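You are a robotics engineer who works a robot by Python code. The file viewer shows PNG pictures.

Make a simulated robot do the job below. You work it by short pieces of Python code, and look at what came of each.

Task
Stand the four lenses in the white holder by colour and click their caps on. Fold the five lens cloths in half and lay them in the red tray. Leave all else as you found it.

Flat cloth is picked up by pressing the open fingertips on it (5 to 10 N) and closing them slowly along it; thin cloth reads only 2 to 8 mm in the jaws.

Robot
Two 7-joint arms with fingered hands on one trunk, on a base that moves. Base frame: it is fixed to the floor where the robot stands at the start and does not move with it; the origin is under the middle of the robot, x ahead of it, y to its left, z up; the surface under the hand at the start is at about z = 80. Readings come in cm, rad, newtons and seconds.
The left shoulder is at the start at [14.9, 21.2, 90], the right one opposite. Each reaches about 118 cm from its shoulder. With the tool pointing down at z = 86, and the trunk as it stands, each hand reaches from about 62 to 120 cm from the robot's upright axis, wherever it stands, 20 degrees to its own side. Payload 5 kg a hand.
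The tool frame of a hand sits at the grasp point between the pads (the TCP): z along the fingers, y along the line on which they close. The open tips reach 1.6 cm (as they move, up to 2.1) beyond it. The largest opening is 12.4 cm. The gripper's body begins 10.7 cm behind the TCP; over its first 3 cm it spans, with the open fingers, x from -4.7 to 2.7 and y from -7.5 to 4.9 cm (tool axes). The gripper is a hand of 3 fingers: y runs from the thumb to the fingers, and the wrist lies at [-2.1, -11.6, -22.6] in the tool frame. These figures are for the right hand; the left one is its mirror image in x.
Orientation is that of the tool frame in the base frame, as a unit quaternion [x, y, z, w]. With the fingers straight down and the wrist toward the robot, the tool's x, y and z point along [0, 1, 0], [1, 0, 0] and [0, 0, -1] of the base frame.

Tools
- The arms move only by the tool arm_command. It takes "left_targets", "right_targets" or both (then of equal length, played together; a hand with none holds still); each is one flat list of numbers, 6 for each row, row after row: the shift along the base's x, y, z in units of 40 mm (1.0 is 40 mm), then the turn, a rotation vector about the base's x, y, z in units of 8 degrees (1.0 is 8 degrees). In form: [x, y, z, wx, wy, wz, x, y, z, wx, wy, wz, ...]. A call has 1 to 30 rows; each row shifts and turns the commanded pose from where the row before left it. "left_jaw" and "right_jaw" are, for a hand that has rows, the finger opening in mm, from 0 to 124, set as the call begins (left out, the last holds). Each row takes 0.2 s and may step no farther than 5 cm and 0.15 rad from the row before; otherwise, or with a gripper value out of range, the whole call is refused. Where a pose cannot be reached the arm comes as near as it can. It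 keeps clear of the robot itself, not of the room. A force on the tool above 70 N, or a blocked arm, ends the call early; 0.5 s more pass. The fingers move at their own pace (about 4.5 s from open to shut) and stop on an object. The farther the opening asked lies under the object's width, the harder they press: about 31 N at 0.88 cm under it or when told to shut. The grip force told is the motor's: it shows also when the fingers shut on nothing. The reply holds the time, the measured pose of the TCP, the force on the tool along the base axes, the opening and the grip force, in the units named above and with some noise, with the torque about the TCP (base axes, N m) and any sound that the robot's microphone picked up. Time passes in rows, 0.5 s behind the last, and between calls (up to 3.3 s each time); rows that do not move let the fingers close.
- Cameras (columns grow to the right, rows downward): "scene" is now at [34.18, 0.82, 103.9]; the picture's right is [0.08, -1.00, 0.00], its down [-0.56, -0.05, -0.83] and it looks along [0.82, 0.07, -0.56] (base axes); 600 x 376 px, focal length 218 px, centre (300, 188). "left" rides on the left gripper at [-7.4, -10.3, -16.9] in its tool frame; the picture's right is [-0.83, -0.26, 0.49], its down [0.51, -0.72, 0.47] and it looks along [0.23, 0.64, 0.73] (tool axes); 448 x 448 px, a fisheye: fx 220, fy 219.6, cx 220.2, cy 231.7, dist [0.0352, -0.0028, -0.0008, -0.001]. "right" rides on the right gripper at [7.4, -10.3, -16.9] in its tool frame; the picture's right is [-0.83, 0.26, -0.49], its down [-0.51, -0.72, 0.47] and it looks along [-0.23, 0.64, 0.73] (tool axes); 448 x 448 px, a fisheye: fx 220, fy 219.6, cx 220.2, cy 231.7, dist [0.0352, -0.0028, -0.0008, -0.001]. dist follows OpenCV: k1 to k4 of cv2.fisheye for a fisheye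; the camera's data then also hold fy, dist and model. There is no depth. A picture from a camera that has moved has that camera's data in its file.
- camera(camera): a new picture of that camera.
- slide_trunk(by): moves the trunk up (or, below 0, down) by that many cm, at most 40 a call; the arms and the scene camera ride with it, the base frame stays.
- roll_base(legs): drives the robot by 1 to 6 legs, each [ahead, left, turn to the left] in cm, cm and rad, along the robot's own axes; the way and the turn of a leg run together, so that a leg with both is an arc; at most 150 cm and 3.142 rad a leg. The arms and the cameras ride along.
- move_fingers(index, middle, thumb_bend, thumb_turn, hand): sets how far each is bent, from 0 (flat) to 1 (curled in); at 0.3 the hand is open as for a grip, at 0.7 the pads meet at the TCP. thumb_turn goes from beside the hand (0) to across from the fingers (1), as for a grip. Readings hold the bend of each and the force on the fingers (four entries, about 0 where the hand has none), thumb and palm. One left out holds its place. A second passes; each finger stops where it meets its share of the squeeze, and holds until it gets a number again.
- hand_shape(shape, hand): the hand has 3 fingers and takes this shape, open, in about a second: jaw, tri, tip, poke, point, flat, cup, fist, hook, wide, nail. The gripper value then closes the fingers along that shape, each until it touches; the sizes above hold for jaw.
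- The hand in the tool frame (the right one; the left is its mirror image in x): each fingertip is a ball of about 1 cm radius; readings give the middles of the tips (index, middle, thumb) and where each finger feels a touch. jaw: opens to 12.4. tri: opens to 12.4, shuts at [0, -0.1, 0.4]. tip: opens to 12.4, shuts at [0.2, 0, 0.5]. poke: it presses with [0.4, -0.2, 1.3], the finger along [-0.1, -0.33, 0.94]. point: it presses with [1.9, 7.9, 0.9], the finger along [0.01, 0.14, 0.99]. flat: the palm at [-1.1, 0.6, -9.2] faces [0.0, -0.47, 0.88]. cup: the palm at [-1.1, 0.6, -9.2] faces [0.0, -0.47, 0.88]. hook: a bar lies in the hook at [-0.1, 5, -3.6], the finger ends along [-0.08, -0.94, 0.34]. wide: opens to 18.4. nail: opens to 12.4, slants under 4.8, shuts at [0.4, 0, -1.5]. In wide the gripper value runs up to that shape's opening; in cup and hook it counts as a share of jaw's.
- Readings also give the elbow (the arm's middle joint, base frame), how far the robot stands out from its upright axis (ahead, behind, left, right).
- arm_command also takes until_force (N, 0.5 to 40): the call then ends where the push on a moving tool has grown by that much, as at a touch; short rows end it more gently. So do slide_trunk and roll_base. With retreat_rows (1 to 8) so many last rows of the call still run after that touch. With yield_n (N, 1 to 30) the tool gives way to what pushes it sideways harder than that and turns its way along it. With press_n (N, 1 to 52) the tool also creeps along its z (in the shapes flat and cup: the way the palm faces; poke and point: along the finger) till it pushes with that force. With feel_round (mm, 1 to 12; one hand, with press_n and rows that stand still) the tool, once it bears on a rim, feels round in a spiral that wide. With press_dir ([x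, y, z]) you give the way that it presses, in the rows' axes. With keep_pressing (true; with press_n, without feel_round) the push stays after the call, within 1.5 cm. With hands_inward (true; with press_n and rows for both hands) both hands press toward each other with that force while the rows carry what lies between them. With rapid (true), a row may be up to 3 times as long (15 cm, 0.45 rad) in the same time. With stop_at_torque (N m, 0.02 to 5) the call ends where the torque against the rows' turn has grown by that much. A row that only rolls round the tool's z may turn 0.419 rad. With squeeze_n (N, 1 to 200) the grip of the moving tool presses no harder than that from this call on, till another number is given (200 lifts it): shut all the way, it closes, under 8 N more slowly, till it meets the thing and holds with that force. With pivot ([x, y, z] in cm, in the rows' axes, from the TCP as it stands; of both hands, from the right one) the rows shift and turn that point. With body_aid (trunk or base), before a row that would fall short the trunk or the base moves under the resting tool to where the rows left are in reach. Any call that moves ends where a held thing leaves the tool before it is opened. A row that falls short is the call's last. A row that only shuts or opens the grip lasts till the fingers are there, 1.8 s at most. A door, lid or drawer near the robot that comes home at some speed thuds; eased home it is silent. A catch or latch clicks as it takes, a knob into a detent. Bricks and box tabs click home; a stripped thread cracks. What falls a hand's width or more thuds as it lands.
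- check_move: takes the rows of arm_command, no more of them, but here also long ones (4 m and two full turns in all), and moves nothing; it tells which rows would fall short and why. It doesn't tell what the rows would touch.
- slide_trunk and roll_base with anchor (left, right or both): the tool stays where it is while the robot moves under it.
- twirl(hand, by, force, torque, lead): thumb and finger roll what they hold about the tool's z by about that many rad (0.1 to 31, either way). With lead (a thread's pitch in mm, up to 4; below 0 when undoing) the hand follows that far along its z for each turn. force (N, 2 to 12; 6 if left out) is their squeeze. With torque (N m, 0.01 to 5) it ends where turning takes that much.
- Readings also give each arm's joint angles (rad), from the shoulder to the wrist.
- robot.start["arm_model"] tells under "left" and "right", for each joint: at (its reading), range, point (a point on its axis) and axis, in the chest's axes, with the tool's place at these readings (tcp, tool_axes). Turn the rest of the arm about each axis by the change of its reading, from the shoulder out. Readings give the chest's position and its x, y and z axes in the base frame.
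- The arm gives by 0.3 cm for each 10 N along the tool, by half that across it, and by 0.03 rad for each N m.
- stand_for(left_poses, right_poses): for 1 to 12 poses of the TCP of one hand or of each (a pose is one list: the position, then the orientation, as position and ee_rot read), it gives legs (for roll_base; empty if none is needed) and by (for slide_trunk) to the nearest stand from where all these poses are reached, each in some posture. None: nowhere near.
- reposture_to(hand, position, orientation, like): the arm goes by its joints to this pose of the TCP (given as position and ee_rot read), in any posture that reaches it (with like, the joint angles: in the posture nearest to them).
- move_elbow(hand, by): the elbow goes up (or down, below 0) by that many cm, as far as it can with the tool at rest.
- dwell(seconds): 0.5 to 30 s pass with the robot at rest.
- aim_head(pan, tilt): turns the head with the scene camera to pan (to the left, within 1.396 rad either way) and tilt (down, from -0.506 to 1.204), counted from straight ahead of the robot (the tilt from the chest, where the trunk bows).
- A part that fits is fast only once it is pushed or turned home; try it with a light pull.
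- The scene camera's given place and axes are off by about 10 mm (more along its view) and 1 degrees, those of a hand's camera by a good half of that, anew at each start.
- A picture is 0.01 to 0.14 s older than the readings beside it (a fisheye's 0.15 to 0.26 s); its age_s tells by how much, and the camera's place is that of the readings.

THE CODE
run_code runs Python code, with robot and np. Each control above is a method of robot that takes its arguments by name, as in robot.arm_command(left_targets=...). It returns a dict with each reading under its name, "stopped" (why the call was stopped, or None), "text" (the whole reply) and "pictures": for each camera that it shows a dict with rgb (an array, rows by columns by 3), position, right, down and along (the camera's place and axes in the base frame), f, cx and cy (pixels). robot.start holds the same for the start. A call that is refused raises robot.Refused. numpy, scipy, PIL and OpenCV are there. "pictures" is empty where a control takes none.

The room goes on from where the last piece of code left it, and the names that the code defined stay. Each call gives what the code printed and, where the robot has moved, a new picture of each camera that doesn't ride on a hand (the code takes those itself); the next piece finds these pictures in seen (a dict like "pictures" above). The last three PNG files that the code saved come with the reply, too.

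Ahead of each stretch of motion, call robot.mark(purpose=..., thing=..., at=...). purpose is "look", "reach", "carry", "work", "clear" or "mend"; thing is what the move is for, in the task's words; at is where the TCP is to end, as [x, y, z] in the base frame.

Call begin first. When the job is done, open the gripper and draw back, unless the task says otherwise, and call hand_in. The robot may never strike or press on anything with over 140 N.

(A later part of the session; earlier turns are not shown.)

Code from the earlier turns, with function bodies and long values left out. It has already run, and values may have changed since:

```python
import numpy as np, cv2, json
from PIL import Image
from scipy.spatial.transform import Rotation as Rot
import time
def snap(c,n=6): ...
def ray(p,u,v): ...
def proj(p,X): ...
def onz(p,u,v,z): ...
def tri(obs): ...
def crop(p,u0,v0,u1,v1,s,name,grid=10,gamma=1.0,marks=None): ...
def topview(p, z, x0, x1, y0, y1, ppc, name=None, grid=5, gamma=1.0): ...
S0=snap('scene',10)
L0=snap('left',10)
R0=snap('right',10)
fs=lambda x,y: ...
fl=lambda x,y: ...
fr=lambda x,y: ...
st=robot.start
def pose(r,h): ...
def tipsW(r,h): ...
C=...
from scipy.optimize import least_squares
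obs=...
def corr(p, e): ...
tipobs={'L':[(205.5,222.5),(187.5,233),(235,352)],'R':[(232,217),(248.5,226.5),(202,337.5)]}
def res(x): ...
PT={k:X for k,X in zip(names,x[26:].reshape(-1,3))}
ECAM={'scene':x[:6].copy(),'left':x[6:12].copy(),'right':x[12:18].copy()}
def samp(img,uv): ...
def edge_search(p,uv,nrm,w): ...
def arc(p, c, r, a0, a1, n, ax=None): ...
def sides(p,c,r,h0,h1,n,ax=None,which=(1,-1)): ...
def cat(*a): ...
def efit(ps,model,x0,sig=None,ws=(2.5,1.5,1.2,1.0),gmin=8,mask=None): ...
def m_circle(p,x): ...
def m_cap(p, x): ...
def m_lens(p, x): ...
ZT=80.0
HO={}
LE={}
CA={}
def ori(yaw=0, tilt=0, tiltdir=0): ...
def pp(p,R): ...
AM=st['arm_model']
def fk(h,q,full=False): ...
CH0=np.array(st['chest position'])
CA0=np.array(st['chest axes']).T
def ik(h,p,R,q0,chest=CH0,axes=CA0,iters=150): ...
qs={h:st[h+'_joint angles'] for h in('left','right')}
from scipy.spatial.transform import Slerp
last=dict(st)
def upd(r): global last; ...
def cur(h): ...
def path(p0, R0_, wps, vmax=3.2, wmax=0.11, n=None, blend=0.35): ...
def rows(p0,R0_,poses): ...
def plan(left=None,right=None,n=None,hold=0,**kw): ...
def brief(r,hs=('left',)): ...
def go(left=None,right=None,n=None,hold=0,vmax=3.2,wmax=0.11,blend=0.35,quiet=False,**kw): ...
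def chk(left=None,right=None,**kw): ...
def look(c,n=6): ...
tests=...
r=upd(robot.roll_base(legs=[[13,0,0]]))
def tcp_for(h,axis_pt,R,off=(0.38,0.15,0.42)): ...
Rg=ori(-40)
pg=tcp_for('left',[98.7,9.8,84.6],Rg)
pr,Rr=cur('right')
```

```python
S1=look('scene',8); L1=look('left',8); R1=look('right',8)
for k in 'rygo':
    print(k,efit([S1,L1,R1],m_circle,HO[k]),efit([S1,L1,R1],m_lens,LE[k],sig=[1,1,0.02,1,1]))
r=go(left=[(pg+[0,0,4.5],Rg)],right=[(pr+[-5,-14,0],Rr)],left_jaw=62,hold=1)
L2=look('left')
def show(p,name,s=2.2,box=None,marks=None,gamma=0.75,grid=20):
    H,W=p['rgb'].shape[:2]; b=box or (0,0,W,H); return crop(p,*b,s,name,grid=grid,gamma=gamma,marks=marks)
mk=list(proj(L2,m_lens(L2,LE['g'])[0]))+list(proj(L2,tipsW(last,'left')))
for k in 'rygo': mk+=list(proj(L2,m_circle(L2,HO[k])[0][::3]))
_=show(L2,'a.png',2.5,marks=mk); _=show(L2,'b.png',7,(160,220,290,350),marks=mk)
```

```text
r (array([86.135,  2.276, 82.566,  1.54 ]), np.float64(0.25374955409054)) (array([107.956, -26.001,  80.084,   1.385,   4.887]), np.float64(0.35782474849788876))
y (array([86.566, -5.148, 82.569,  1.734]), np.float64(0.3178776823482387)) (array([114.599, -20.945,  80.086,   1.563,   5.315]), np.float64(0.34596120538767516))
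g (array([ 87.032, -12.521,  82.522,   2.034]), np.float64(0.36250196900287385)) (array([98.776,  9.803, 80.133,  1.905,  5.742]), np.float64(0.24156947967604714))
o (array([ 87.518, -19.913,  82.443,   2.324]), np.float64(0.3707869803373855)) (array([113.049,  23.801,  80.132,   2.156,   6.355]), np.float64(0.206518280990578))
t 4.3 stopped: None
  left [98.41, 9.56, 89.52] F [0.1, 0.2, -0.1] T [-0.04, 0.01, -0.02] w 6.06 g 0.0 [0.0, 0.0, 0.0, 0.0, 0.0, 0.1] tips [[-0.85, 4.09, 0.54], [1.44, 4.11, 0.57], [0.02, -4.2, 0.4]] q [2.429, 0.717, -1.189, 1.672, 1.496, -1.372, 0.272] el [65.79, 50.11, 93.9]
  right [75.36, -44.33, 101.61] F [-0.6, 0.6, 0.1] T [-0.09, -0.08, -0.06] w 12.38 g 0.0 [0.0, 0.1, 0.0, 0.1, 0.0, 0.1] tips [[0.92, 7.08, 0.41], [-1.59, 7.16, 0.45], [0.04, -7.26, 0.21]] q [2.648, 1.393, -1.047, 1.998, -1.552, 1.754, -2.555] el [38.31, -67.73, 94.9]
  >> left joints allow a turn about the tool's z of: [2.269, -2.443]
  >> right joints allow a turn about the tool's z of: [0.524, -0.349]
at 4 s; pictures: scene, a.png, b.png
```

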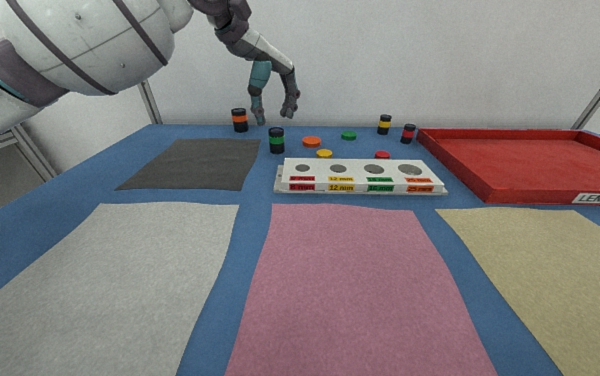

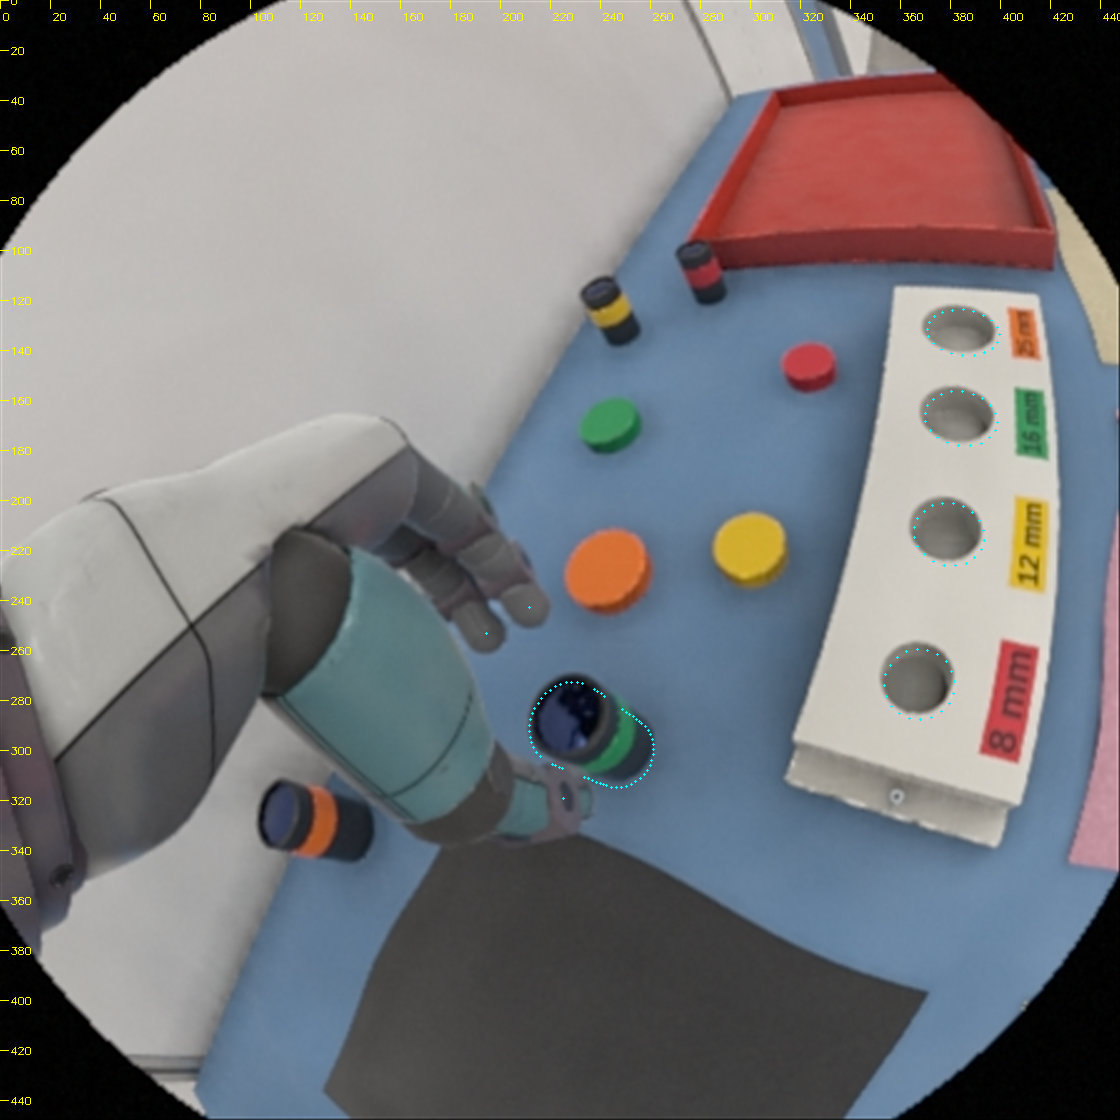

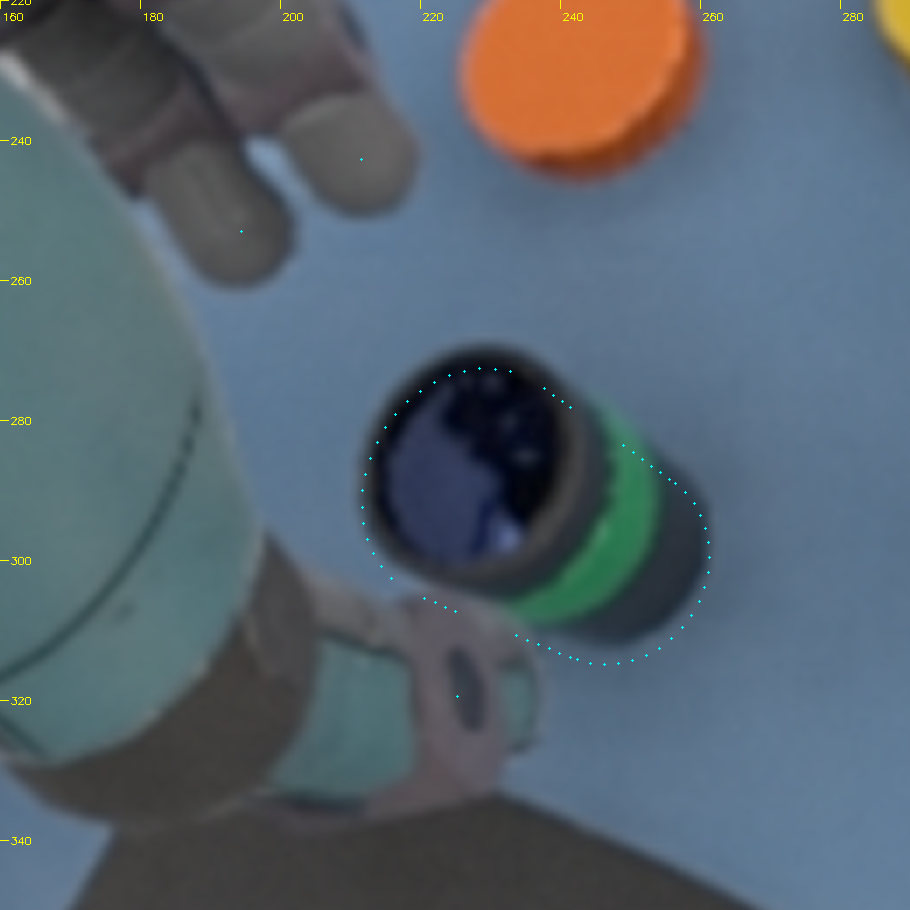

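```python
def handmask(p):
    m=np.full(p['rgb'].shape[:2],255,np.uint8)
    c=p.get('cam')
    if c in('left','right'):
        m[:]=0; cv2.circle(m,(220,232),243,255,-1); m[:3]=0;m[-3:]=0;m[:,:3]=0;m[:,-3:]=0
        fx=(lambda u,v:(int(u),int(v))) if c=='left' else (lambda u,v:(int(440-u),int(v-5)))
        t=proj(p,tipsW(p['state'],c)); I=lambda a:(int(a[0]),int(a[1]))
        cv2.fillPoly(m,[np.array([fx(*a) for a in [(0,195),(40,190),(130,160),(162,162),(180,185),(150,225),(130,312),(100,315),(30,365),(0,385)]])],0)
        cv2.line(m,fx(160,185),I(t[0]),0,27); cv2.line(m,fx(155,215),I(t[1]),0,25); cv2.line(m,fx(135,255),fx(165,298),0,76); cv2.line(m,fx(180,315),I(t[2]),0,38)
    return m
def mk_mask(p,uv):
    if 'mask' not in p: p['mask']=handmask(p)
    H,W=p['mask'].shape; u=np.round(uv[:,0]).astype(int); v=np.round(uv[:,1]).astype(int)
    ok=(u>=0)&(u<W)&(v>=0)&(v<H)
    return ok*(p['mask'][np.clip(v,0,H-1),np.clip(u,0,W-1)]>0)
def mkpic(p,c,state):
    q=corr(p,ECAM[c]); q['raw']={k:v for k,v in p.items() if k!='rgb'}; q['cam']=c; q['state']=state; return q
S0c=mkpic(S0,'scene',st); L0c=mkpic(L0,'left',st); R0c=mkpic(R0,'right',st)
def anchor(p): return pose(p['state'],p['cam'])[0] if p['cam']!='scene' else np.array(p['raw']['position'])
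def posed(p,e,a):
    q=corr(p['raw'],e); c=anchor(p); Rm=Rot.from_rotvec(a[3:]).as_matrix()
    q['position']=c+Rm@(q['position']-c)+a[:3]
    for k in('right','down','along'): q[k]=Rm@q[k]
    for k in('rgb','raw','cam','state','mask'):
        if k in p: q[k]=p[k]
    return q
WORLD={}
for k in 'rygo':
    WORLD['h'+k]=[m_circle,HO[k].copy()]; WORLD['l'+k]=[m_lens,LE[k].copy()]
    c=CA[k].copy(); c[2]=81.22; c[4]=1.2; WORLD['c'+k]=[m_cap,c]
def edges(p,name,w,gmin=8):
    m,x=WORLD[name]; Pp,T=m(p,x); uv=proj(p,Pp); t=proj(p,Pp+0.01*T)-uv; t/=np.linalg.norm(t,axis=1)[:,None]
    nr=np.c_[-t[:,1],t[:,0]]; off,g=edge_search(p,uv,nr,w)
    wt=(g>gmin)*np.minimum(g/30,1)*mk_mask(p,uv)*((Pp-p['position'])@p['along']>0)
    L=np.linalg.norm(np.diff(uv,axis=0),axis=1); dens=min(1,np.median(L)/2.5)**0.5
    return uv+off[:,None]*nr,nr,wt*dens
SA=np.array([0.25,0.25,0.25,0.003,0.003,0.003])
def localize(p,names=None,a0=None,ws=(4,2.5,1.5,1.0),sa=SA,skip=()):
    names=[n for n in (names or WORLD) if n not in skip]; a=np.zeros(6) if a0 is None else np.array(a0); e=ECAM[p['cam']]
    if 'mask' not in p: p['mask']=handmask(p)
    for w in ws:
        q=posed(p,e,a); D={n:edges(q,n,w) for n in names}; D={n:d for n,d in D.items() if (d[2]>0).sum()>8}
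        Pp=np.vstack([WORLD[n][0](q,WORLD[n][1])[0] for n in D]); U=np.vstack([d[0] for d in D.values()]); N=np.vstack([d[1] for d in D.values()]); Wt=np.concatenate([d[2] for d in D.values()])
        f=lambda a:np.r_[((proj(posed(p,e,a),Pp)-U)*N).sum(1)*Wt/0.35,a/sa]
        s=least_squares(f,a,loss='cauchy',f_scale=1.5+(w>2)*2,x_scale=SA); a=s.x
    p['a']=a; p['names']=list(D); p['rms']=float(np.median(np.abs(s.fun[:-6][Wt>0]))*0.35)
    return posed(p,e,a)
PICS=[S0c,L0c,R0c,S1,L1,R1,L2]
for p in PICS:
    localize(p,skip=('cy','cr') if p['cam']=='scene' else ()); print(p['cam'],p['a'],p['rms'],p['names'])
L2['tipobs']=[(210.3,241.8),(193.2,252.0),None]
L0c['tipobs']=tipobs['L']; R0c['tipobs']=tipobs['R']
def joint(PICS,free,it=2):
    cams_=['scene','left','right']
    for _ in range(it):
        D=[{n:edges(posed(p,ECAM[p['cam']],p['a']),n,1.2) for n in p['names']} if 'D' not in p else p['D'] for p in PICS]
        idx={}; x0=list(np.concatenate([ECAM[c] for c in cams_]))+list(np.concatenate([p['a'] for p in PICS])); sc=[0.3,0.3,0.3,.005,.005,.005]*(3+len(PICS))
        for n in free: idx[n]=len(x0); x0+=list(WORLD[n][1]); sc+=[0.3]*len(WORLD[n][1])
        iz=len(x0); x0+=[ZT,82.5]; sc+=[.3,.3]
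        ic=len(x0); x0+=list(np.array([PT[k][:2] for k in C]).ravel()); sc+=[.3]*(2*len(C))
        x0=np.array(x0)
        def f(x):
            r=[]; E={c:x[6*i:6*i+6] for i,c in enumerate(cams_)}
            g=lambda n:x[idx[n]:idx[n]+len(WORLD[n][1])] if n in idx else WORLD[n][1]
            for i,p in enumerate(PICS):
                a=x[18+6*i:24+6*i]; q=posed(p,E[p['cam']],a)
                r.append(a/(SA if p['cam']!='scene' else SA*0.5))
                for n,(U,N,Wt) in D[i].items():
                    r.append(((proj(q,WORLD[n][0](q,g(n))[0])-U)*N).sum(1)*Wt/0.5)
                if 'tipobs' in p:
                    uv=proj(corr(p['raw'],E[p['cam']]),tipsW(p['state'],p['cam']))
                    for u,o in zip(uv,p['tipobs']):
                        if o is not None: r.append((u-o)/1.2)
                if i<3:
                    for n,k,u,v in obs:
                        if n=='SLR'[i] and k in C:
                            j=ic+2*list(C).index(k); r.append((proj(q,[x[j],x[j+1],x[iz]+0.08])-[u,v])/0.4)
            r.append(x[18+6*1:24+6*1]*0)
            for i,j in((0,3),(1,4),(2,5)): r.append((x[18+6*i:24+6*i]-x[18+6*j:24+6*j])/(SA*[.6,.6,.15,.3,.3,.6]))
            r+=[E['scene']/[.7,.7,1.2,.012,.012,.012],E['left']/[.45,.45,.45,.009,.009,.009],E['right']/[.45,.45,.45,.009,.009,.009]]
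            for n in free:
                y=g(n)
                if n[0]=='h': r.append([(y[2]-x[iz+1])/0.005])
                if n[0]=='l': r.append([(y[2]-x[iz])/0.01])
                if n[0]=='c': r.append([(y[2]-y[4]-x[iz])/0.02,(y[4]-1.2)/0.1])
            return np.concatenate([np.ravel(v) for v in r])
        s=least_squares(f,x0,loss='soft_l1',f_scale=1.0,x_scale=np.array(sc),max_nfev=12); x=s.x
        for i,c in enumerate(cams_): ECAM[c]=x[6*i:6*i+6].copy()
        for i,p in enumerate(PICS): p['a']=x[18+6*i:24+6*i].copy()
        for n in free: WORLD[n][1]=x[idx[n]:idx[n]+len(WORLD[n][1])].copy()
        print('cost',s.cost,len(s.fun),'zt,zh',x[iz:iz+2])
    return x[iz]
t=time.time(); ZT=joint(PICS,list(WORLD),it=2); print(time.time()-t)
for c in ECAM: print(c,ECAM[c])
for p in PICS: print(p['cam'],p['a'])
for n in WORLD: print(n,WORLD[n][1])
def overlay(p,names=None,extra=()):
    q=posed(p,ECAM[p['cam']],p.get('a',np.zeros(6))); mk=[]
    for n in (names or WORLD): mk+=list(proj(q,WORLD[n][0](q,WORLD[n][1])[0][::2]))
    if p['cam']!='scene': mk+=list(proj(corr(p['raw'],ECAM[p['cam']]),tipsW(p['state'],p['cam'])))
    return mk+list(extra)
_=show(L2,'a.png',4,(170,80,440,350),marks=overlay(L2))
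```

```text
scene [ 0.073 -0.123  0.007 -0.001  0.     0.001] 0.05475534752850023 ['hr', 'lr', 'hy', 'ly', 'hg', 'lg', 'cg', 'ho', 'lo', 'co']
left [ 0.04  -0.03   0.084  0.003  0.003  0.   ] 0.047442359524453345 ['hr', 'lr', 'cr', 'hy', 'ly', 'cy', 'hg', 'lg', 'cg', 'ho', 'lo', 'co']
right [-0.052 -0.01  -0.003 -0.    -0.002 -0.   ] 0.04761599846999832 ['hr', 'lr', 'cr', 'hy', 'ly', 'cy', 'hg', 'lg', 'cg', 'ho', 'lo', 'co']
scene [-0.032 -0.114 -0.023 -0.001  0.     0.001] 0.049362480270799196 ['hr', 'lr', 'hy', 'ly', 'hg', 'lg', 'cg', 'ho', 'lo', 'co']
left [ 0.124 -0.039 -0.066  0.004  0.006 -0.001] 0.06663982122035708 ['hr', 'lr', 'cr', 'hy', 'ly', 'cy', 'hg', 'lg', 'cg', 'ho', 'lo', 'co']
right [-0.095  0.017 -0.217  0.001 -0.001 -0.001] 0.08193994857218312 ['hr', 'lr', 'cr', 'hy', 'ly', 'cy', 'hg', 'lg', 'cg', 'ho', 'lo', 'co']
left [-0.16   0.233  0.041  0.005  0.007 -0.003] 0.1576068352041109 ['hr', 'lr', 'cr', 'hy', 'ly', 'cy', 'hg', 'lg', 'cg', 'ho', 'lo', 'co']
cost 130.2891672871819 4926 zt,zh [80.056 82.477]
cost 136.9345351127892 4926 zt,zh [80.049 82.479]
31.55526304244995
scene [ 0.873 -0.727 -1.086 -0.013  0.007 -0.001]
left [ 0.424  0.068  0.503  0.004 -0.005 -0.002]
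right [-0.111  0.642 -0.841 -0.002  0.005 -0.001]
scene [ 0.046 -0.083  0.023 -0.     0.     0.   ]
left [ 0.088 -0.023  0.046  0.003  0.003  0.   ]
right [-0.066 -0.001  0.001 -0.    -0.001 -0.   ]
scene [-0.023 -0.109 -0.017 -0.001  0.     0.   ]
left [ 0.106 -0.03  -0.057  0.003  0.006 -0.001]
right [-0.099  0.028 -0.186  0.    -0.001 -0.001]
left [-0.169  0.241  0.054  0.005  0.007 -0.003]
hr [86.047  2.312 82.48   1.552]
lr [107.742 -25.952  80.047   1.382   4.938]
cr [ 96.866 -16.811  81.218   1.728   1.175]
hy [86.472 -5.106 82.48   1.74 ]
ly [114.381 -20.913  80.048   1.566   5.31 ]
cy [96.281 -2.489 81.238  1.946  1.176]
hg [ 86.902 -12.503  82.48    2.031]
lg [98.686  9.791 80.054  1.908  5.73 ]
cg [109.833 -10.014  81.196   2.212   1.184]
ho [ 87.327 -19.886  82.479   2.315]
lo [112.88   23.701  80.055   2.13    6.371]
co [104.059   0.965  81.242   2.548   1.185]
at 4 s; pictures: a.png
```

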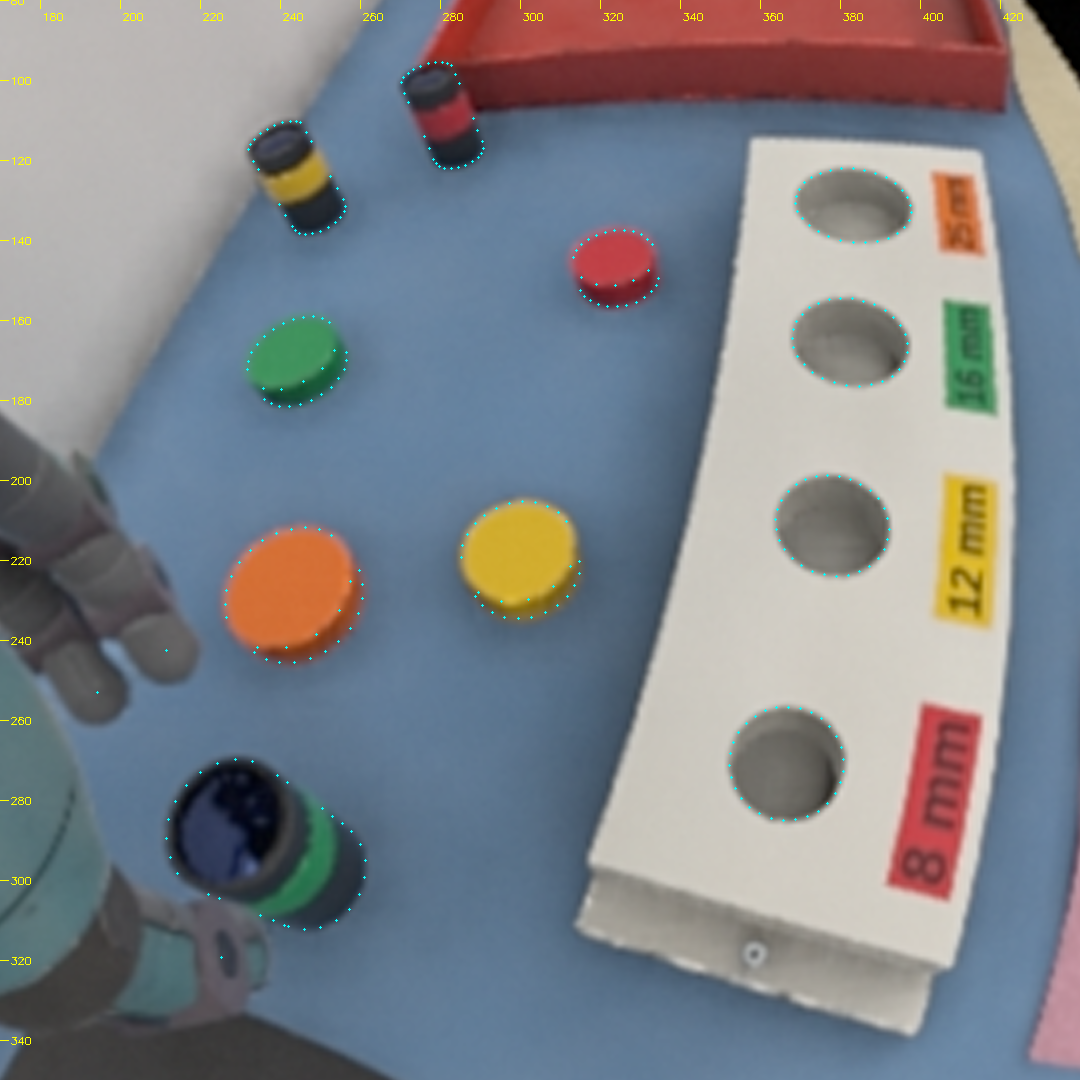

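```python
aL=L2['a'].copy()
def told(pw,Rw,a):
    return np.array(pw)-a[:3], Rot.from_rotvec(-a[3:])*Rw
x=WORLD['lg'][1]
pw=tcp_for('left',[x[0],x[1],x[2]+x[4]-1.05],Rg)
r=go(left=[told(pw,Rg,aL)],left_jaw=50,vmax=1.8)
r=upd(robot.arm_command(left_targets=[0.]*6*3,left_jaw=20,squeeze_n=14)); brief(r)
L3=look('left')
q=localize(L3,a0=aL,skip=('lg',)); print(L3['a'],L3['rms'])
def m_held(p,x): # x,y,z of bottom centre, tilt about x and y; radius and height in HELD
    ax=Rot.from_rotvec([x[3],x[4],0]).apply([0,0,1.]); r_,h=HELD; c=np.array(x[:3])
    return cat(arc(p,c+h*ax,r_,95,265,30,ax),arc(p,c,r_,-85,85,30,ax),sides(p,c,r_,0.15,0.42*h,8,ax),sides(p,c,r_,0.8*h,0.97*h,4,ax))
HELD=(x[3],x[4])
xh,e=efit([q],m_held,[x[0],x[1],x[2],0,0],sig=[1,1,0.03,0.02,0.02],mask=mk_mask); print(xh,e,x)
_=show(L3,'a.png',4,(170,80,440,350),marks=overlay(L3,extra=proj(q,m_held(q,xh)[0])))
```

```text
t 5.5 stopped: None
  left [98.52, 9.36, 85.03] F [0.2, 0.2, -0.2] T [-0.04, 0.03, -0.02] w 4.89 g 0.1 [0.1, 0.0, 0.0, 0.0, 0.0, 0.0] tips [[-0.79, 3.45, 0.55], [1.5, 3.54, 0.57], [-0.11, -3.67, 0.33]] q [2.37, 0.745, -1.21, 1.724, 1.449, -1.3, 0.279] el [65.2, 51.08, 91.61]
  >> left joints allow a turn about the tool's z of: [2.793, -2.967]
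t 6.9 stopped: None
  left [98.51, 9.34, 85.02] F [-0.3, -0.3, 0.0] T [-0.03, -0.02, -0.01] w 3.2 g 9.6 [6.1, 4.8, 0.0, 0.0, 9.3, 0.1] tips [[-0.87, 2.53, 0.57], [1.54, 2.63, 0.52], [-0.05, -2.63, 0.32]] q [2.37, 0.745, -1.21, 1.724, 1.45, -1.3, 0.279] el [65.2, 51.08, 91.61]
  >> left joints allow a turn about the tool's z of: [2.793, -2.967]
[-0.215  0.254  0.12   0.005  0.004 -0.002] 0.113782936954116
[98.67   9.808 80.051  0.011  0.003] 0.08077966428736223 [98.686  9.791 80.054  1.908  5.73 ]
at 7 s; pictures: scene, a.png
```

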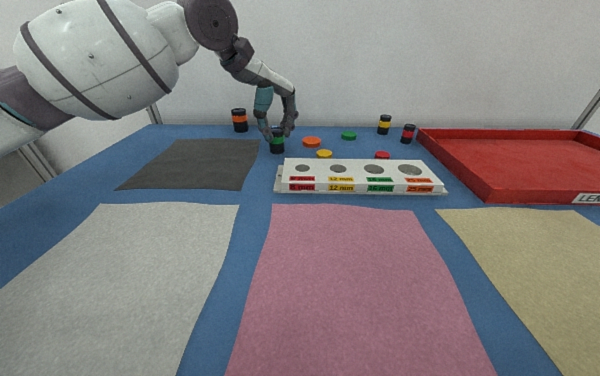

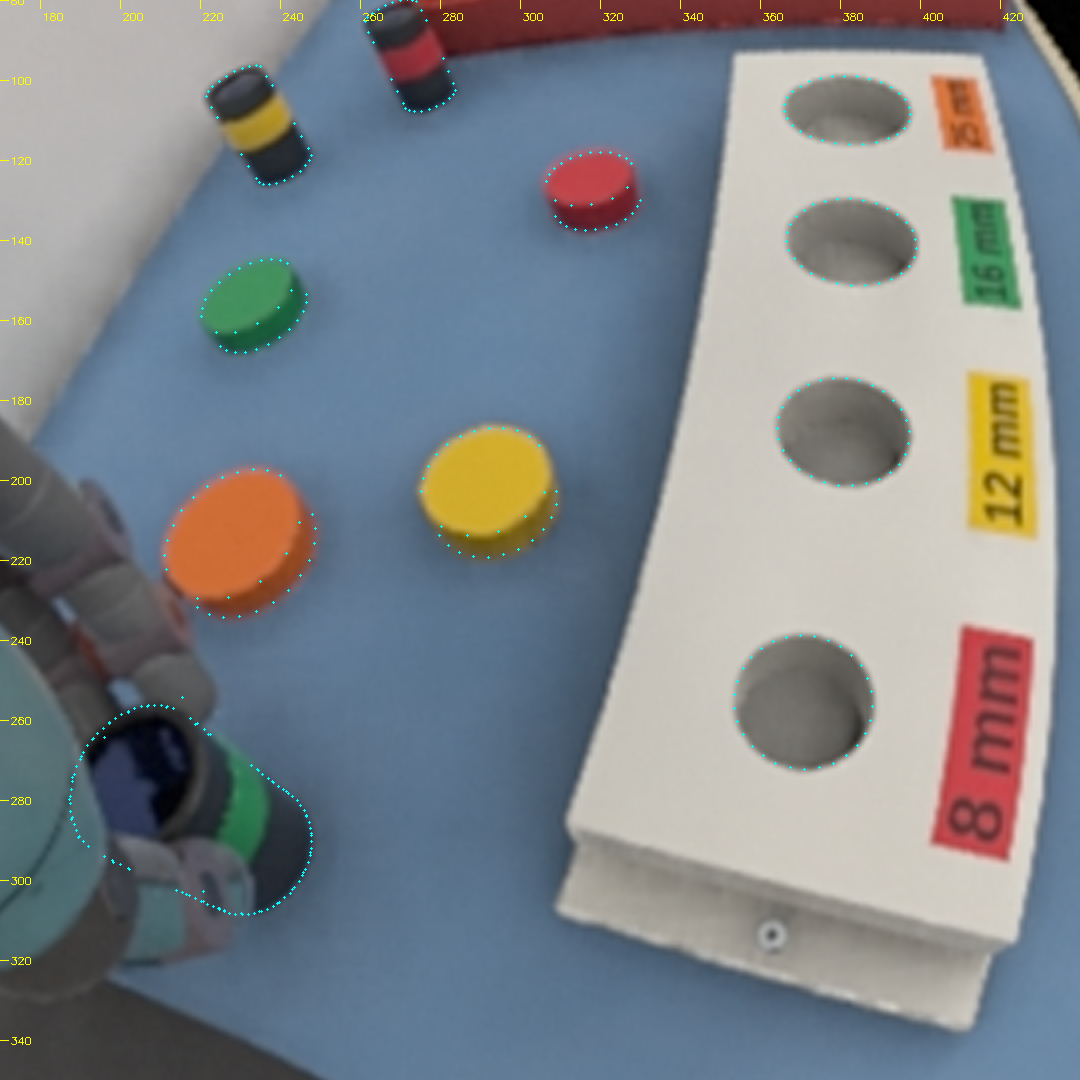

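```python
def truepose(r,h,a):
    p,R=pose(r,h); return p+a[:3], Rot.from_rotvec(a[3:])*R
def in_tool(p,X,ax):
    P_,R=truepose(p['state'],p['cam'],p['a']); return R.inv().apply(np.array(X)-P_),R.inv().apply(ax)
def axis_of(x): return Rot.from_rotvec([x[3],x[4],0]).apply([0,0,1.])
def upright(R,axt):
    v=R.apply(axt); w=np.cross(v,[0,0,1.]); return Rot.from_rotvec(w)*R
def put(X,R,Xt,a): return told(np.array(X)-R.apply(Xt),R,a)
Xt,axt=in_tool(L3,xh[:3],axis_of(xh*[1,1,1,.5,.5])); print(Xt,axt)
aL=L3['a'].copy()
hg=WORLD['hg'][1]; Rc_=upright(Rg,axt)
robot.mark(purpose='carry',thing='green lens',at=[float(v) for v in put([hg[0],hg[1],80.5],Rc_,Xt,aL)[0]])
GONE={'lg'}
r=go(left=[put([xh[0]-0.3,xh[1]-0.6,85.0],Rc_,Xt,aL),put([hg[0]+0.5,hg[1]+1,85.0],Rc_,Xt,aL),put([hg[0],hg[1],83.4],Rc_,Xt,aL)],hold=1,vmax=2.8)
def check_held(skip,name='a.png',model=None,box=(150,130,400,380)):
    global aL,Xt,axt
    p=look('left'); q=localize(p,a0=aL,skip=set(skip)|GONE); aL=p['a'].copy()
    P_,R=truepose(last,'left',aL); X=P_+R.apply(Xt); v=R.apply(axt)
    x0=np.array([*X,-v[1],v[0]]); m=model or m_held
    xh,e=efit([q],m,x0,sig=[.5,.5,0.03,0.02,0.02],mask=mk_mask,ws=(2,1.5,1.0))
    print('a',aL,'rms',round(p['rms'],2),p['names']); print('expected',x0,'seen',xh,round(e,2))
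    show(p,name,4,box,marks=overlay(p,[n for n in WORLD if n not in GONE],extra=proj(q,m(q,xh)[0])))
    return p,xh
L4,xh=check_held(('hg',)); print(hg)
```

```text
[0.373 0.11  5.092] [ 0.003  0.012 -1.   ]
t 10.2 stopped: None
  left [86.71, -12.93, 88.36] F [0.2, 0.3, -1.4] T [-0.06, 0.04, -0.03] w 3.2 g 13.9 [6.8, 5.9, 0.0, 0.0, 12.2, 0.0] tips [[-0.97, 2.41, 0.39], [1.54, 2.63, 0.52], [-0.05, -2.63, 0.32]] q [2.489, 0.428, -1.264, 1.871, 1.33, -1.396, 0.771] el [72.2, 37.9, 96.7]
  >> left joints allow a turn about the tool's z of: [3.142, -2.269]
a [-0.087  0.354  0.033  0.006  0.     0.001] rms 0.08 ['hr', 'lr', 'hy', 'cy', 'ho', 'lo', 'co']
expected [ 87.007 -12.389  83.304  -0.001  -0.001] seen [ 86.944 -12.505  83.302  -0.042   0.003] 0.15
[ 86.902 -12.503  82.48    2.031]
at 10 s; pictures: scene, a.png
```

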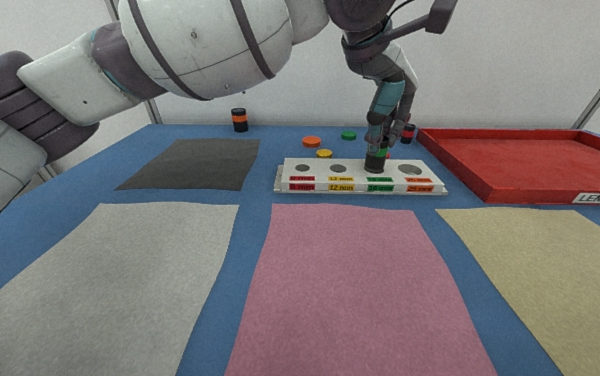

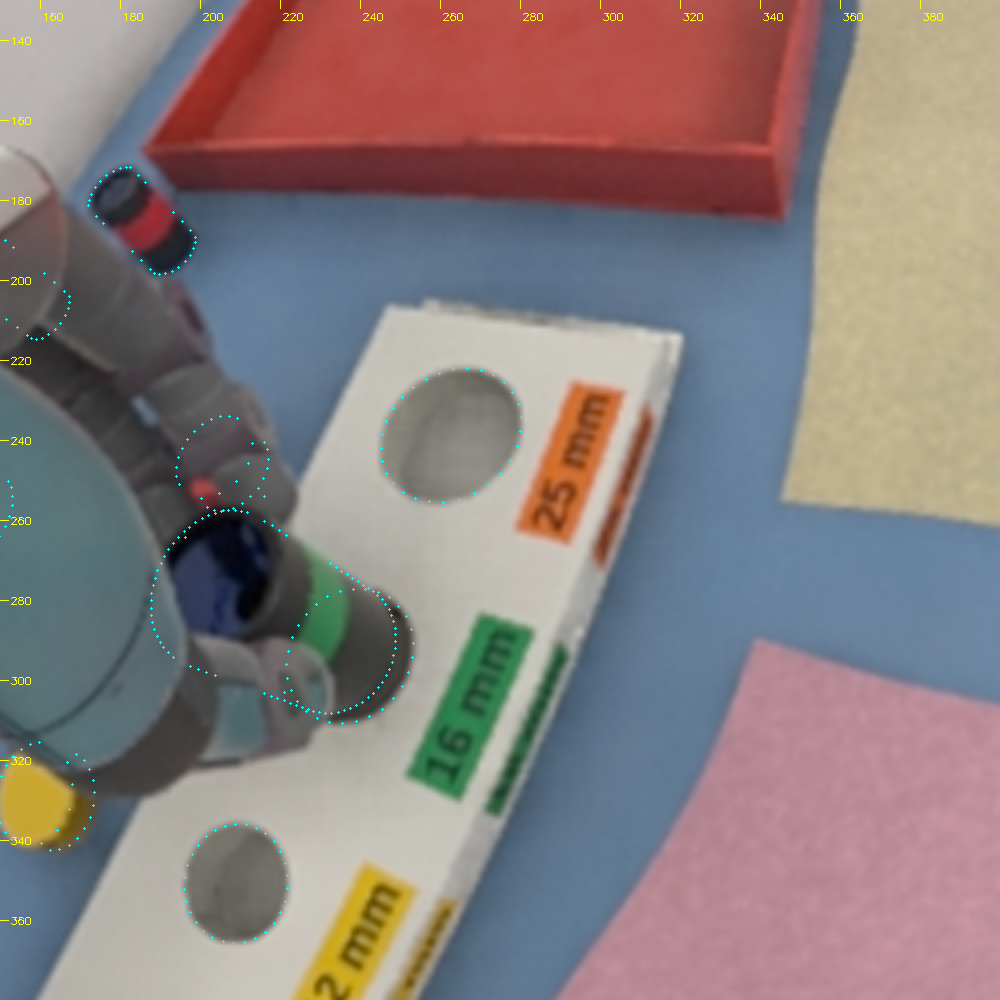

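```python
aS=S1['a'].copy(); aR=R1['a'].copy()
def side_views(skipS=(),skipR=()):
    global aS,aR
    s=look('scene'); qs_=localize(s,a0=aS,skip={'cy','cr'}|set(skipS)|GONE,ws=(2,1.5,1)); aS=s['a']
    r_=look('right'); qr=localize(r_,a0=aR,skip=set(skipR)|GONE,ws=(3,1.5,1)); aR=r_['a']
    return s,qs_,r_,qr
def around(q,X,hw,s,marks,gamma=0.6):
    u,v=np.round(proj(q,X)); return crop(q,u-hw,v-hw,u+hw,v+hw,s,'/tmp/t.png',grid=0,gamma=gamma,marks=marks)
s,qs_,r_,qr=side_views(('hg','ly','lr'),('hg',))
print(aS,s['rms'],aR,r_['rms'],r_['names'])
ql=posed(L4,ECAM['left'],L4['a'])
x3,e=efit([ql,qs_,qr],m_held,xh,sig=[.5,.5,0.2,0.04,0.04],mask=mk_mask,ws=(1.5,1.0)); print(x3,e)
ims=[around(q,x3[:3]+[0,0,2],hw,200/hw,list(proj(q,m_held(q,x3)[0][::2]))) for q,hw in((ql,40),(qs_,25),(qr,25))]
Image.fromarray(np.hstack(ims)).save('a.png')
```

```text
[-0.068 -0.029 -0.003 -0.001  0.    -0.001] 0.0569266453934335 [-0.233  0.281 -0.195 -0.001 -0.004 -0.   ] 0.06368246241650069 ['hr', 'lr', 'cr', 'hy', 'ly', 'cy', 'cg', 'ho', 'lo', 'co']
[ 86.955 -12.448  83.291  -0.039   0.039] 0.2520556163685541
at 10 s; pictures: t.png, a.png
```

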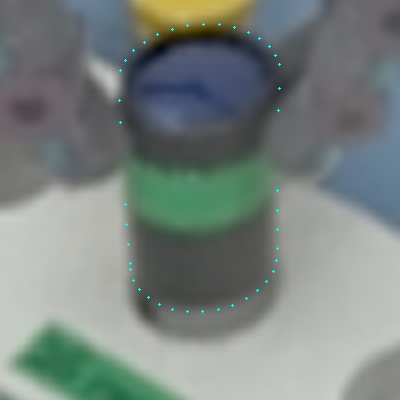

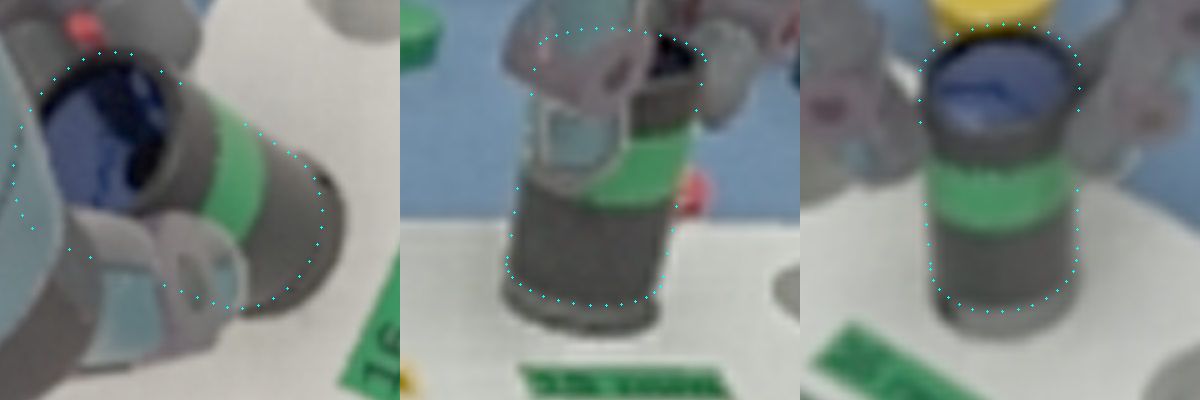

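```python
xh=np.array([86.95,-12.47,83.3,-0.035,0.022])
Xt,axt=in_tool(L4,xh[:3],axis_of(xh))
Rn=upright(truepose(last,'left',aL)[1],axt)
r=go(left=[put([hg[0],hg[1],82.6],Rn,Xt,aL),put([hg[0],hg[1],80.0],Rn,Xt,aL)],n=8,until_force=4)
P_,R=truepose(last,'left',aL); print('bottom',P_+R.apply(Xt))
```

```text
t 11.8 stopped: stopped in row 5 (left hand): the force on the tool changed by as much as was asked; the commanded pose now lies on the row's line, as far along as the tool got
  left [86.53, -13.19, 87.43] F [0.1, -0.5, -0.2] T [-0.06, 0.02, -0.03] w 3.25 g 13.8 [8.0, 7.2, 0.0, 0.0, 12.6, 0.0] tips [[-0.97, 2.41, 0.39], [1.6, 2.54, 0.49], [-0.05, -2.63, 0.32]] q [2.489, 0.415, -1.279, 1.881, 1.3, -1.414, 0.777] el [72.5, 37.29, 96.7]
  >> left joints allow a turn about the tool's z of: [3.142, -2.269]
  >> stopped in row 5 (left hand): the force on the tool changed by as much as was asked; the commanded pose now lies on the row's line, as far along as the tool got
bottom [ 86.874 -12.569  82.384]
at 12 s; pictures: scene
```

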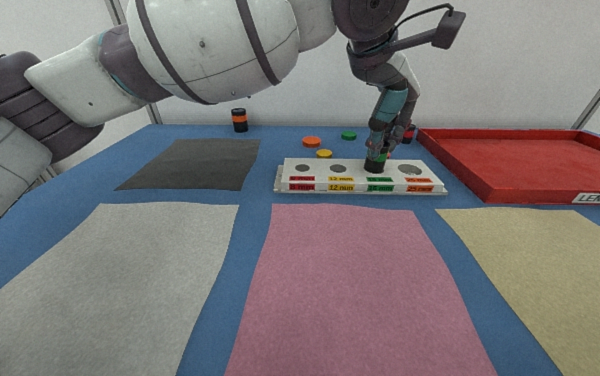

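```python
L5,xh=check_held(('hg',),name='/tmp/u.png')
s,qs_,r_,qr=side_views(('hg','ly','lr'),('hg',))
ql=posed(L5,ECAM['left'],L5['a'])
x3,e=efit([ql,qs_,qr],m_held,xh,sig=[.5,.5,0.2,0.04,0.04],mask=mk_mask,ws=(1.5,1.0)); print(x3,e)
ims=[around(q,x3[:3]+[0,0,1],hw,200/hw,None,0.5) for q,hw in((ql,36),(qs_,20),(qr,20))]
ims2=[around(q,x3[:3]+[0,0,1],hw,200/hw,list(proj(q,m_circle(q,hg)[0][::2])),0.5) for q,hw in((ql,36),(qs_,20),(qr,20))]
Image.fromarray(np.vstack([np.hstack(ims),np.hstack(ims2)])).save('a.png')
```

```text
a [-0.029  0.43  -0.008  0.006  0.001  0.002] rms 0.09 ['hr', 'lr', 'hy', 'cy', 'ho', 'lo', 'co']
expected [ 86.93  -12.494  82.343  -0.004   0.002] seen [ 86.828 -12.657  82.349  -0.115   0.012] 0.2
[ 86.794 -12.585  82.399  -0.033   0.033] 0.310933485814042
at 12 s; pictures: u.png, t.png, a.png
```

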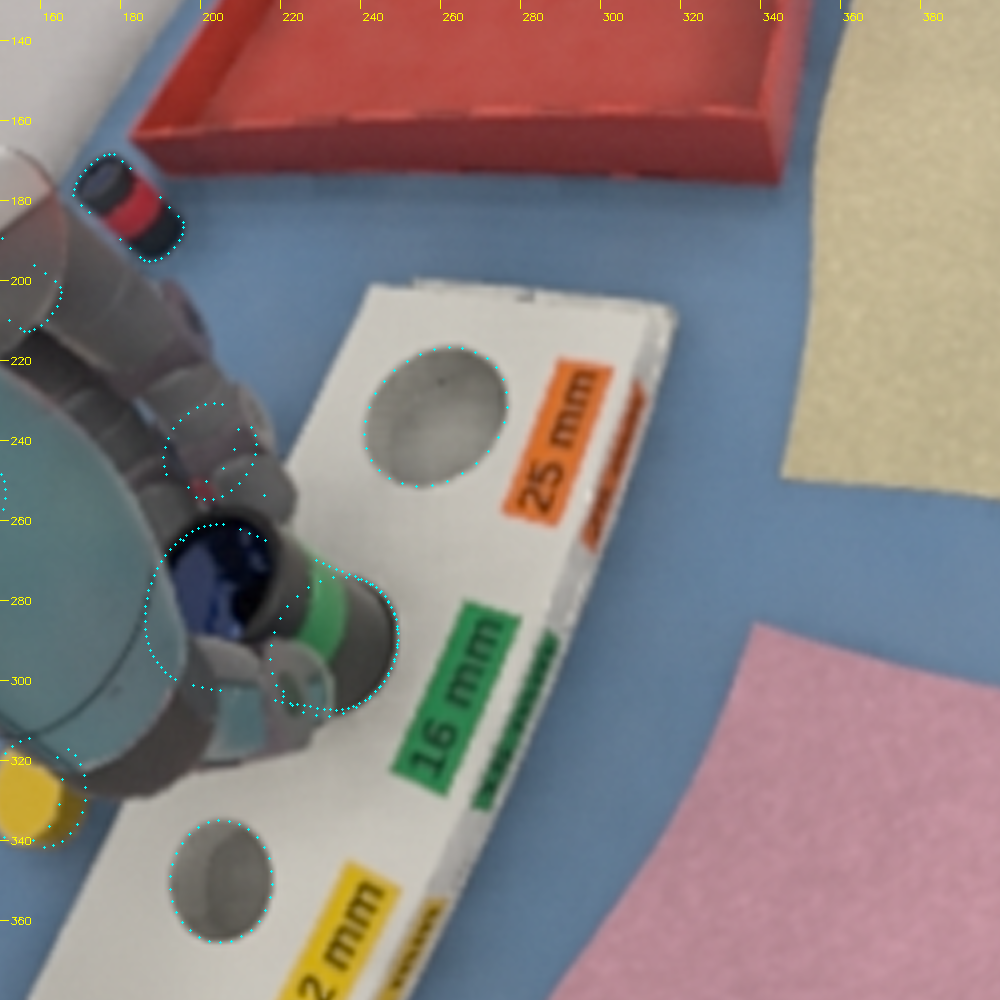

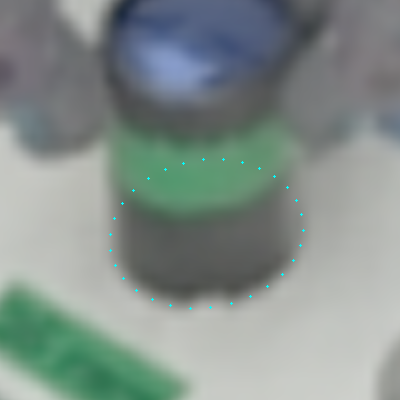

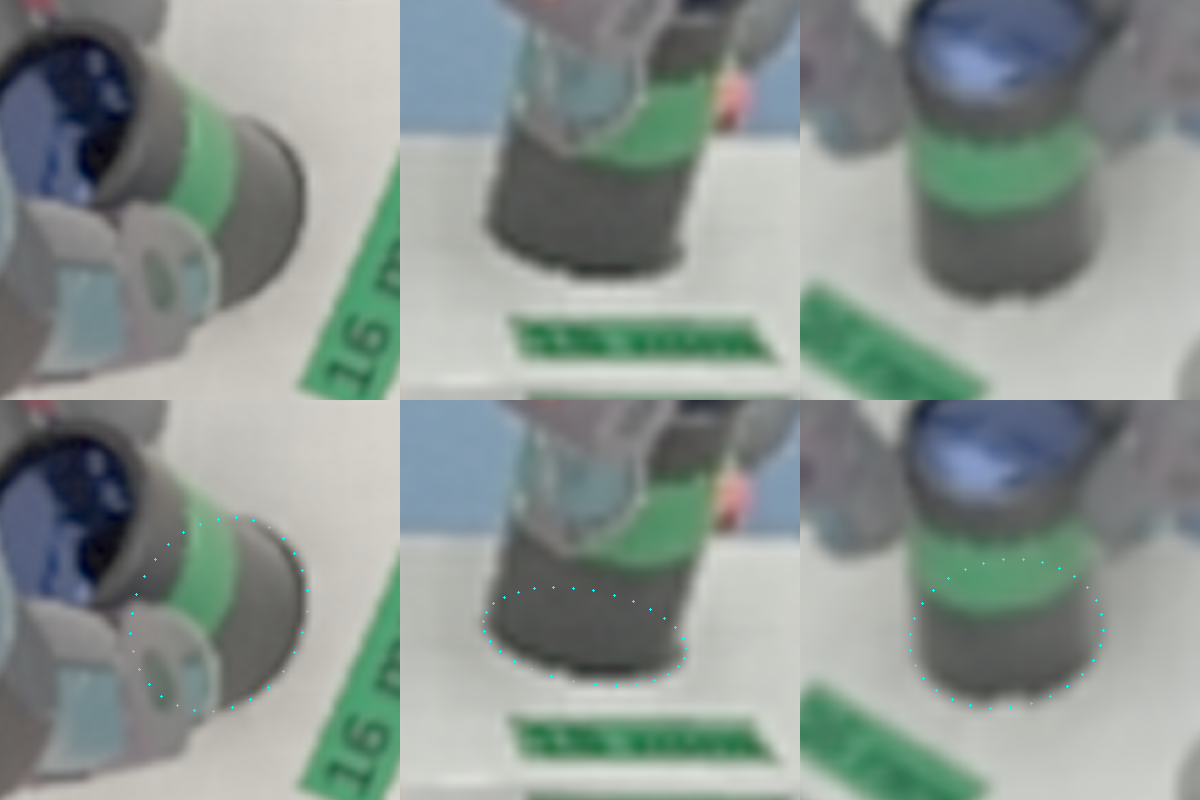

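```python
q2=posed(L2,ECAM['left'],L2['a']); q1s=[posed(p,ECAM[p['cam']],p['a']) for p in (S1,L1,R1)]
BAND={}
for k in 'g':
    xl=WORLD['l'+k][1]
    def m_b(p,y,xl=xl): return cat(arc(p,[xl[0],xl[1],xl[2]+y[1]],y[0],-70,70,20),arc(p,[xl[0],xl[1],xl[2]+y[2]],y[0],-70,70,20))
    BAND[k],e=efit([q2]+q1s,m_b,[xl[3],0.47*xl[4],0.75*xl[4]],sig=[0.1,1,1],mask=mk_mask); print(k,BAND[k],e,BAND[k][1:]/xl[4])
def m_held2(p,x):
    ax=axis_of(x); r_,h=HELD; c=np.array(x[:3]); rb,z1,z2=HB
    return cat(arc(p,c+z1*ax,rb,-75,75,24,ax),arc(p,c+z2*ax,rb,-75,75,24,ax),sides(p,c,rb,z1+0.2,z2-0.2,5,ax),sides(p,c,r_,1.2,z1-0.5,4,ax),sides(p,c,r_,0.82*h,0.97*h,3,ax))
HB=BAND['g']
for nm,p,x0 in(('L2',L2,[98.686,9.79,80.05,0,0]),('L3',L3,[98.686,9.79,80.05,0,0]),('L4',L4,[86.95,-12.47,83.3,0,0]),('L5',L5,[86.9,-12.5,82.35,0,0])):
    q=posed(p,ECAM['left'],p['a'])
    y,e=efit([q],m_held2,x0,sig=[.5,.5,0.03,0.03,0.03],mask=mk_mask,ws=(2.5,1.5,1.0)); print(nm,y,e,'band centre',y[:3]+3.5*axis_of(y),in_tool(p,y[:3]+3.5*axis_of(y),axis_of(y)))
y,e=efit([ql,qs_,qr],m_held2,[86.9,-12.5,82.35,0,0],sig=[.5,.5,0.2,0.05,0.05],mask=mk_mask,ws=(2,1.5,1.0)); print(y,e,y[:3]+3.5*axis_of(y))
ims=[around(q,x3[:3]+[0,0,2.5],hw,200/hw,list(proj(q,m_held2(q,y)[0][::2]))+list(proj(q,arc(q,y[:3],1.85,-90,90,15,axis_of(y))[0])),0.5) for q,hw in((ql,36),(qs_,20),(qr,20))]
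ims2=[around(q,X,36,200/36,None,0.45) for q,X in((q2,[98.686,9.79,82.5]),(posed(L3,ECAM['left'],L3['a']),[98.686,9.79,82.5]),(posed(L4,ECAM['left'],L4['a']),[86.95,-12.47,85.8]))]
Image.fromarray(np.vstack([np.hstack(ims),np.hstack(ims2)])).save('a.png')
```

```text
g [1.951 2.77  4.507] 0.232094784704506 [0.483 0.787]
L2 [98.609  9.834 80.046  0.012  0.022] 0.19377727625372246 band centre [98.686  9.793 83.545] (array([0.295, 0.434, 6.022]), array([ 0.003,  0.01 , -1.   ]))
L3 [98.688  9.776 80.048 -0.011  0.004] 0.1552892681292511 band centre [98.703  9.816 83.547] (array([0.423, 0.155, 1.596]), array([ 0.018,  0.003, -1.   ]))
L4 [ 87.084 -12.461  83.299  -0.014   0.002] 0.18047610806226458 band centre [ 87.093 -12.41   86.798] (array([0.422, 0.235, 1.599]), array([ 0.016,  0.006, -1.   ]))
L5 [ 87.084 -12.388  82.348   0.024  -0.028] 0.19941378800622284 band centre [ 86.987 -12.47   85.846] (array([0.469, 0.176, 1.598]), array([ 0.004,  0.002, -1.   ]))
[ 86.968 -12.379  82.381   0.021  -0.012] 0.3010815450260718 [ 86.924 -12.453  85.88 ]
at 12 s; pictures: t.png, a.png
```

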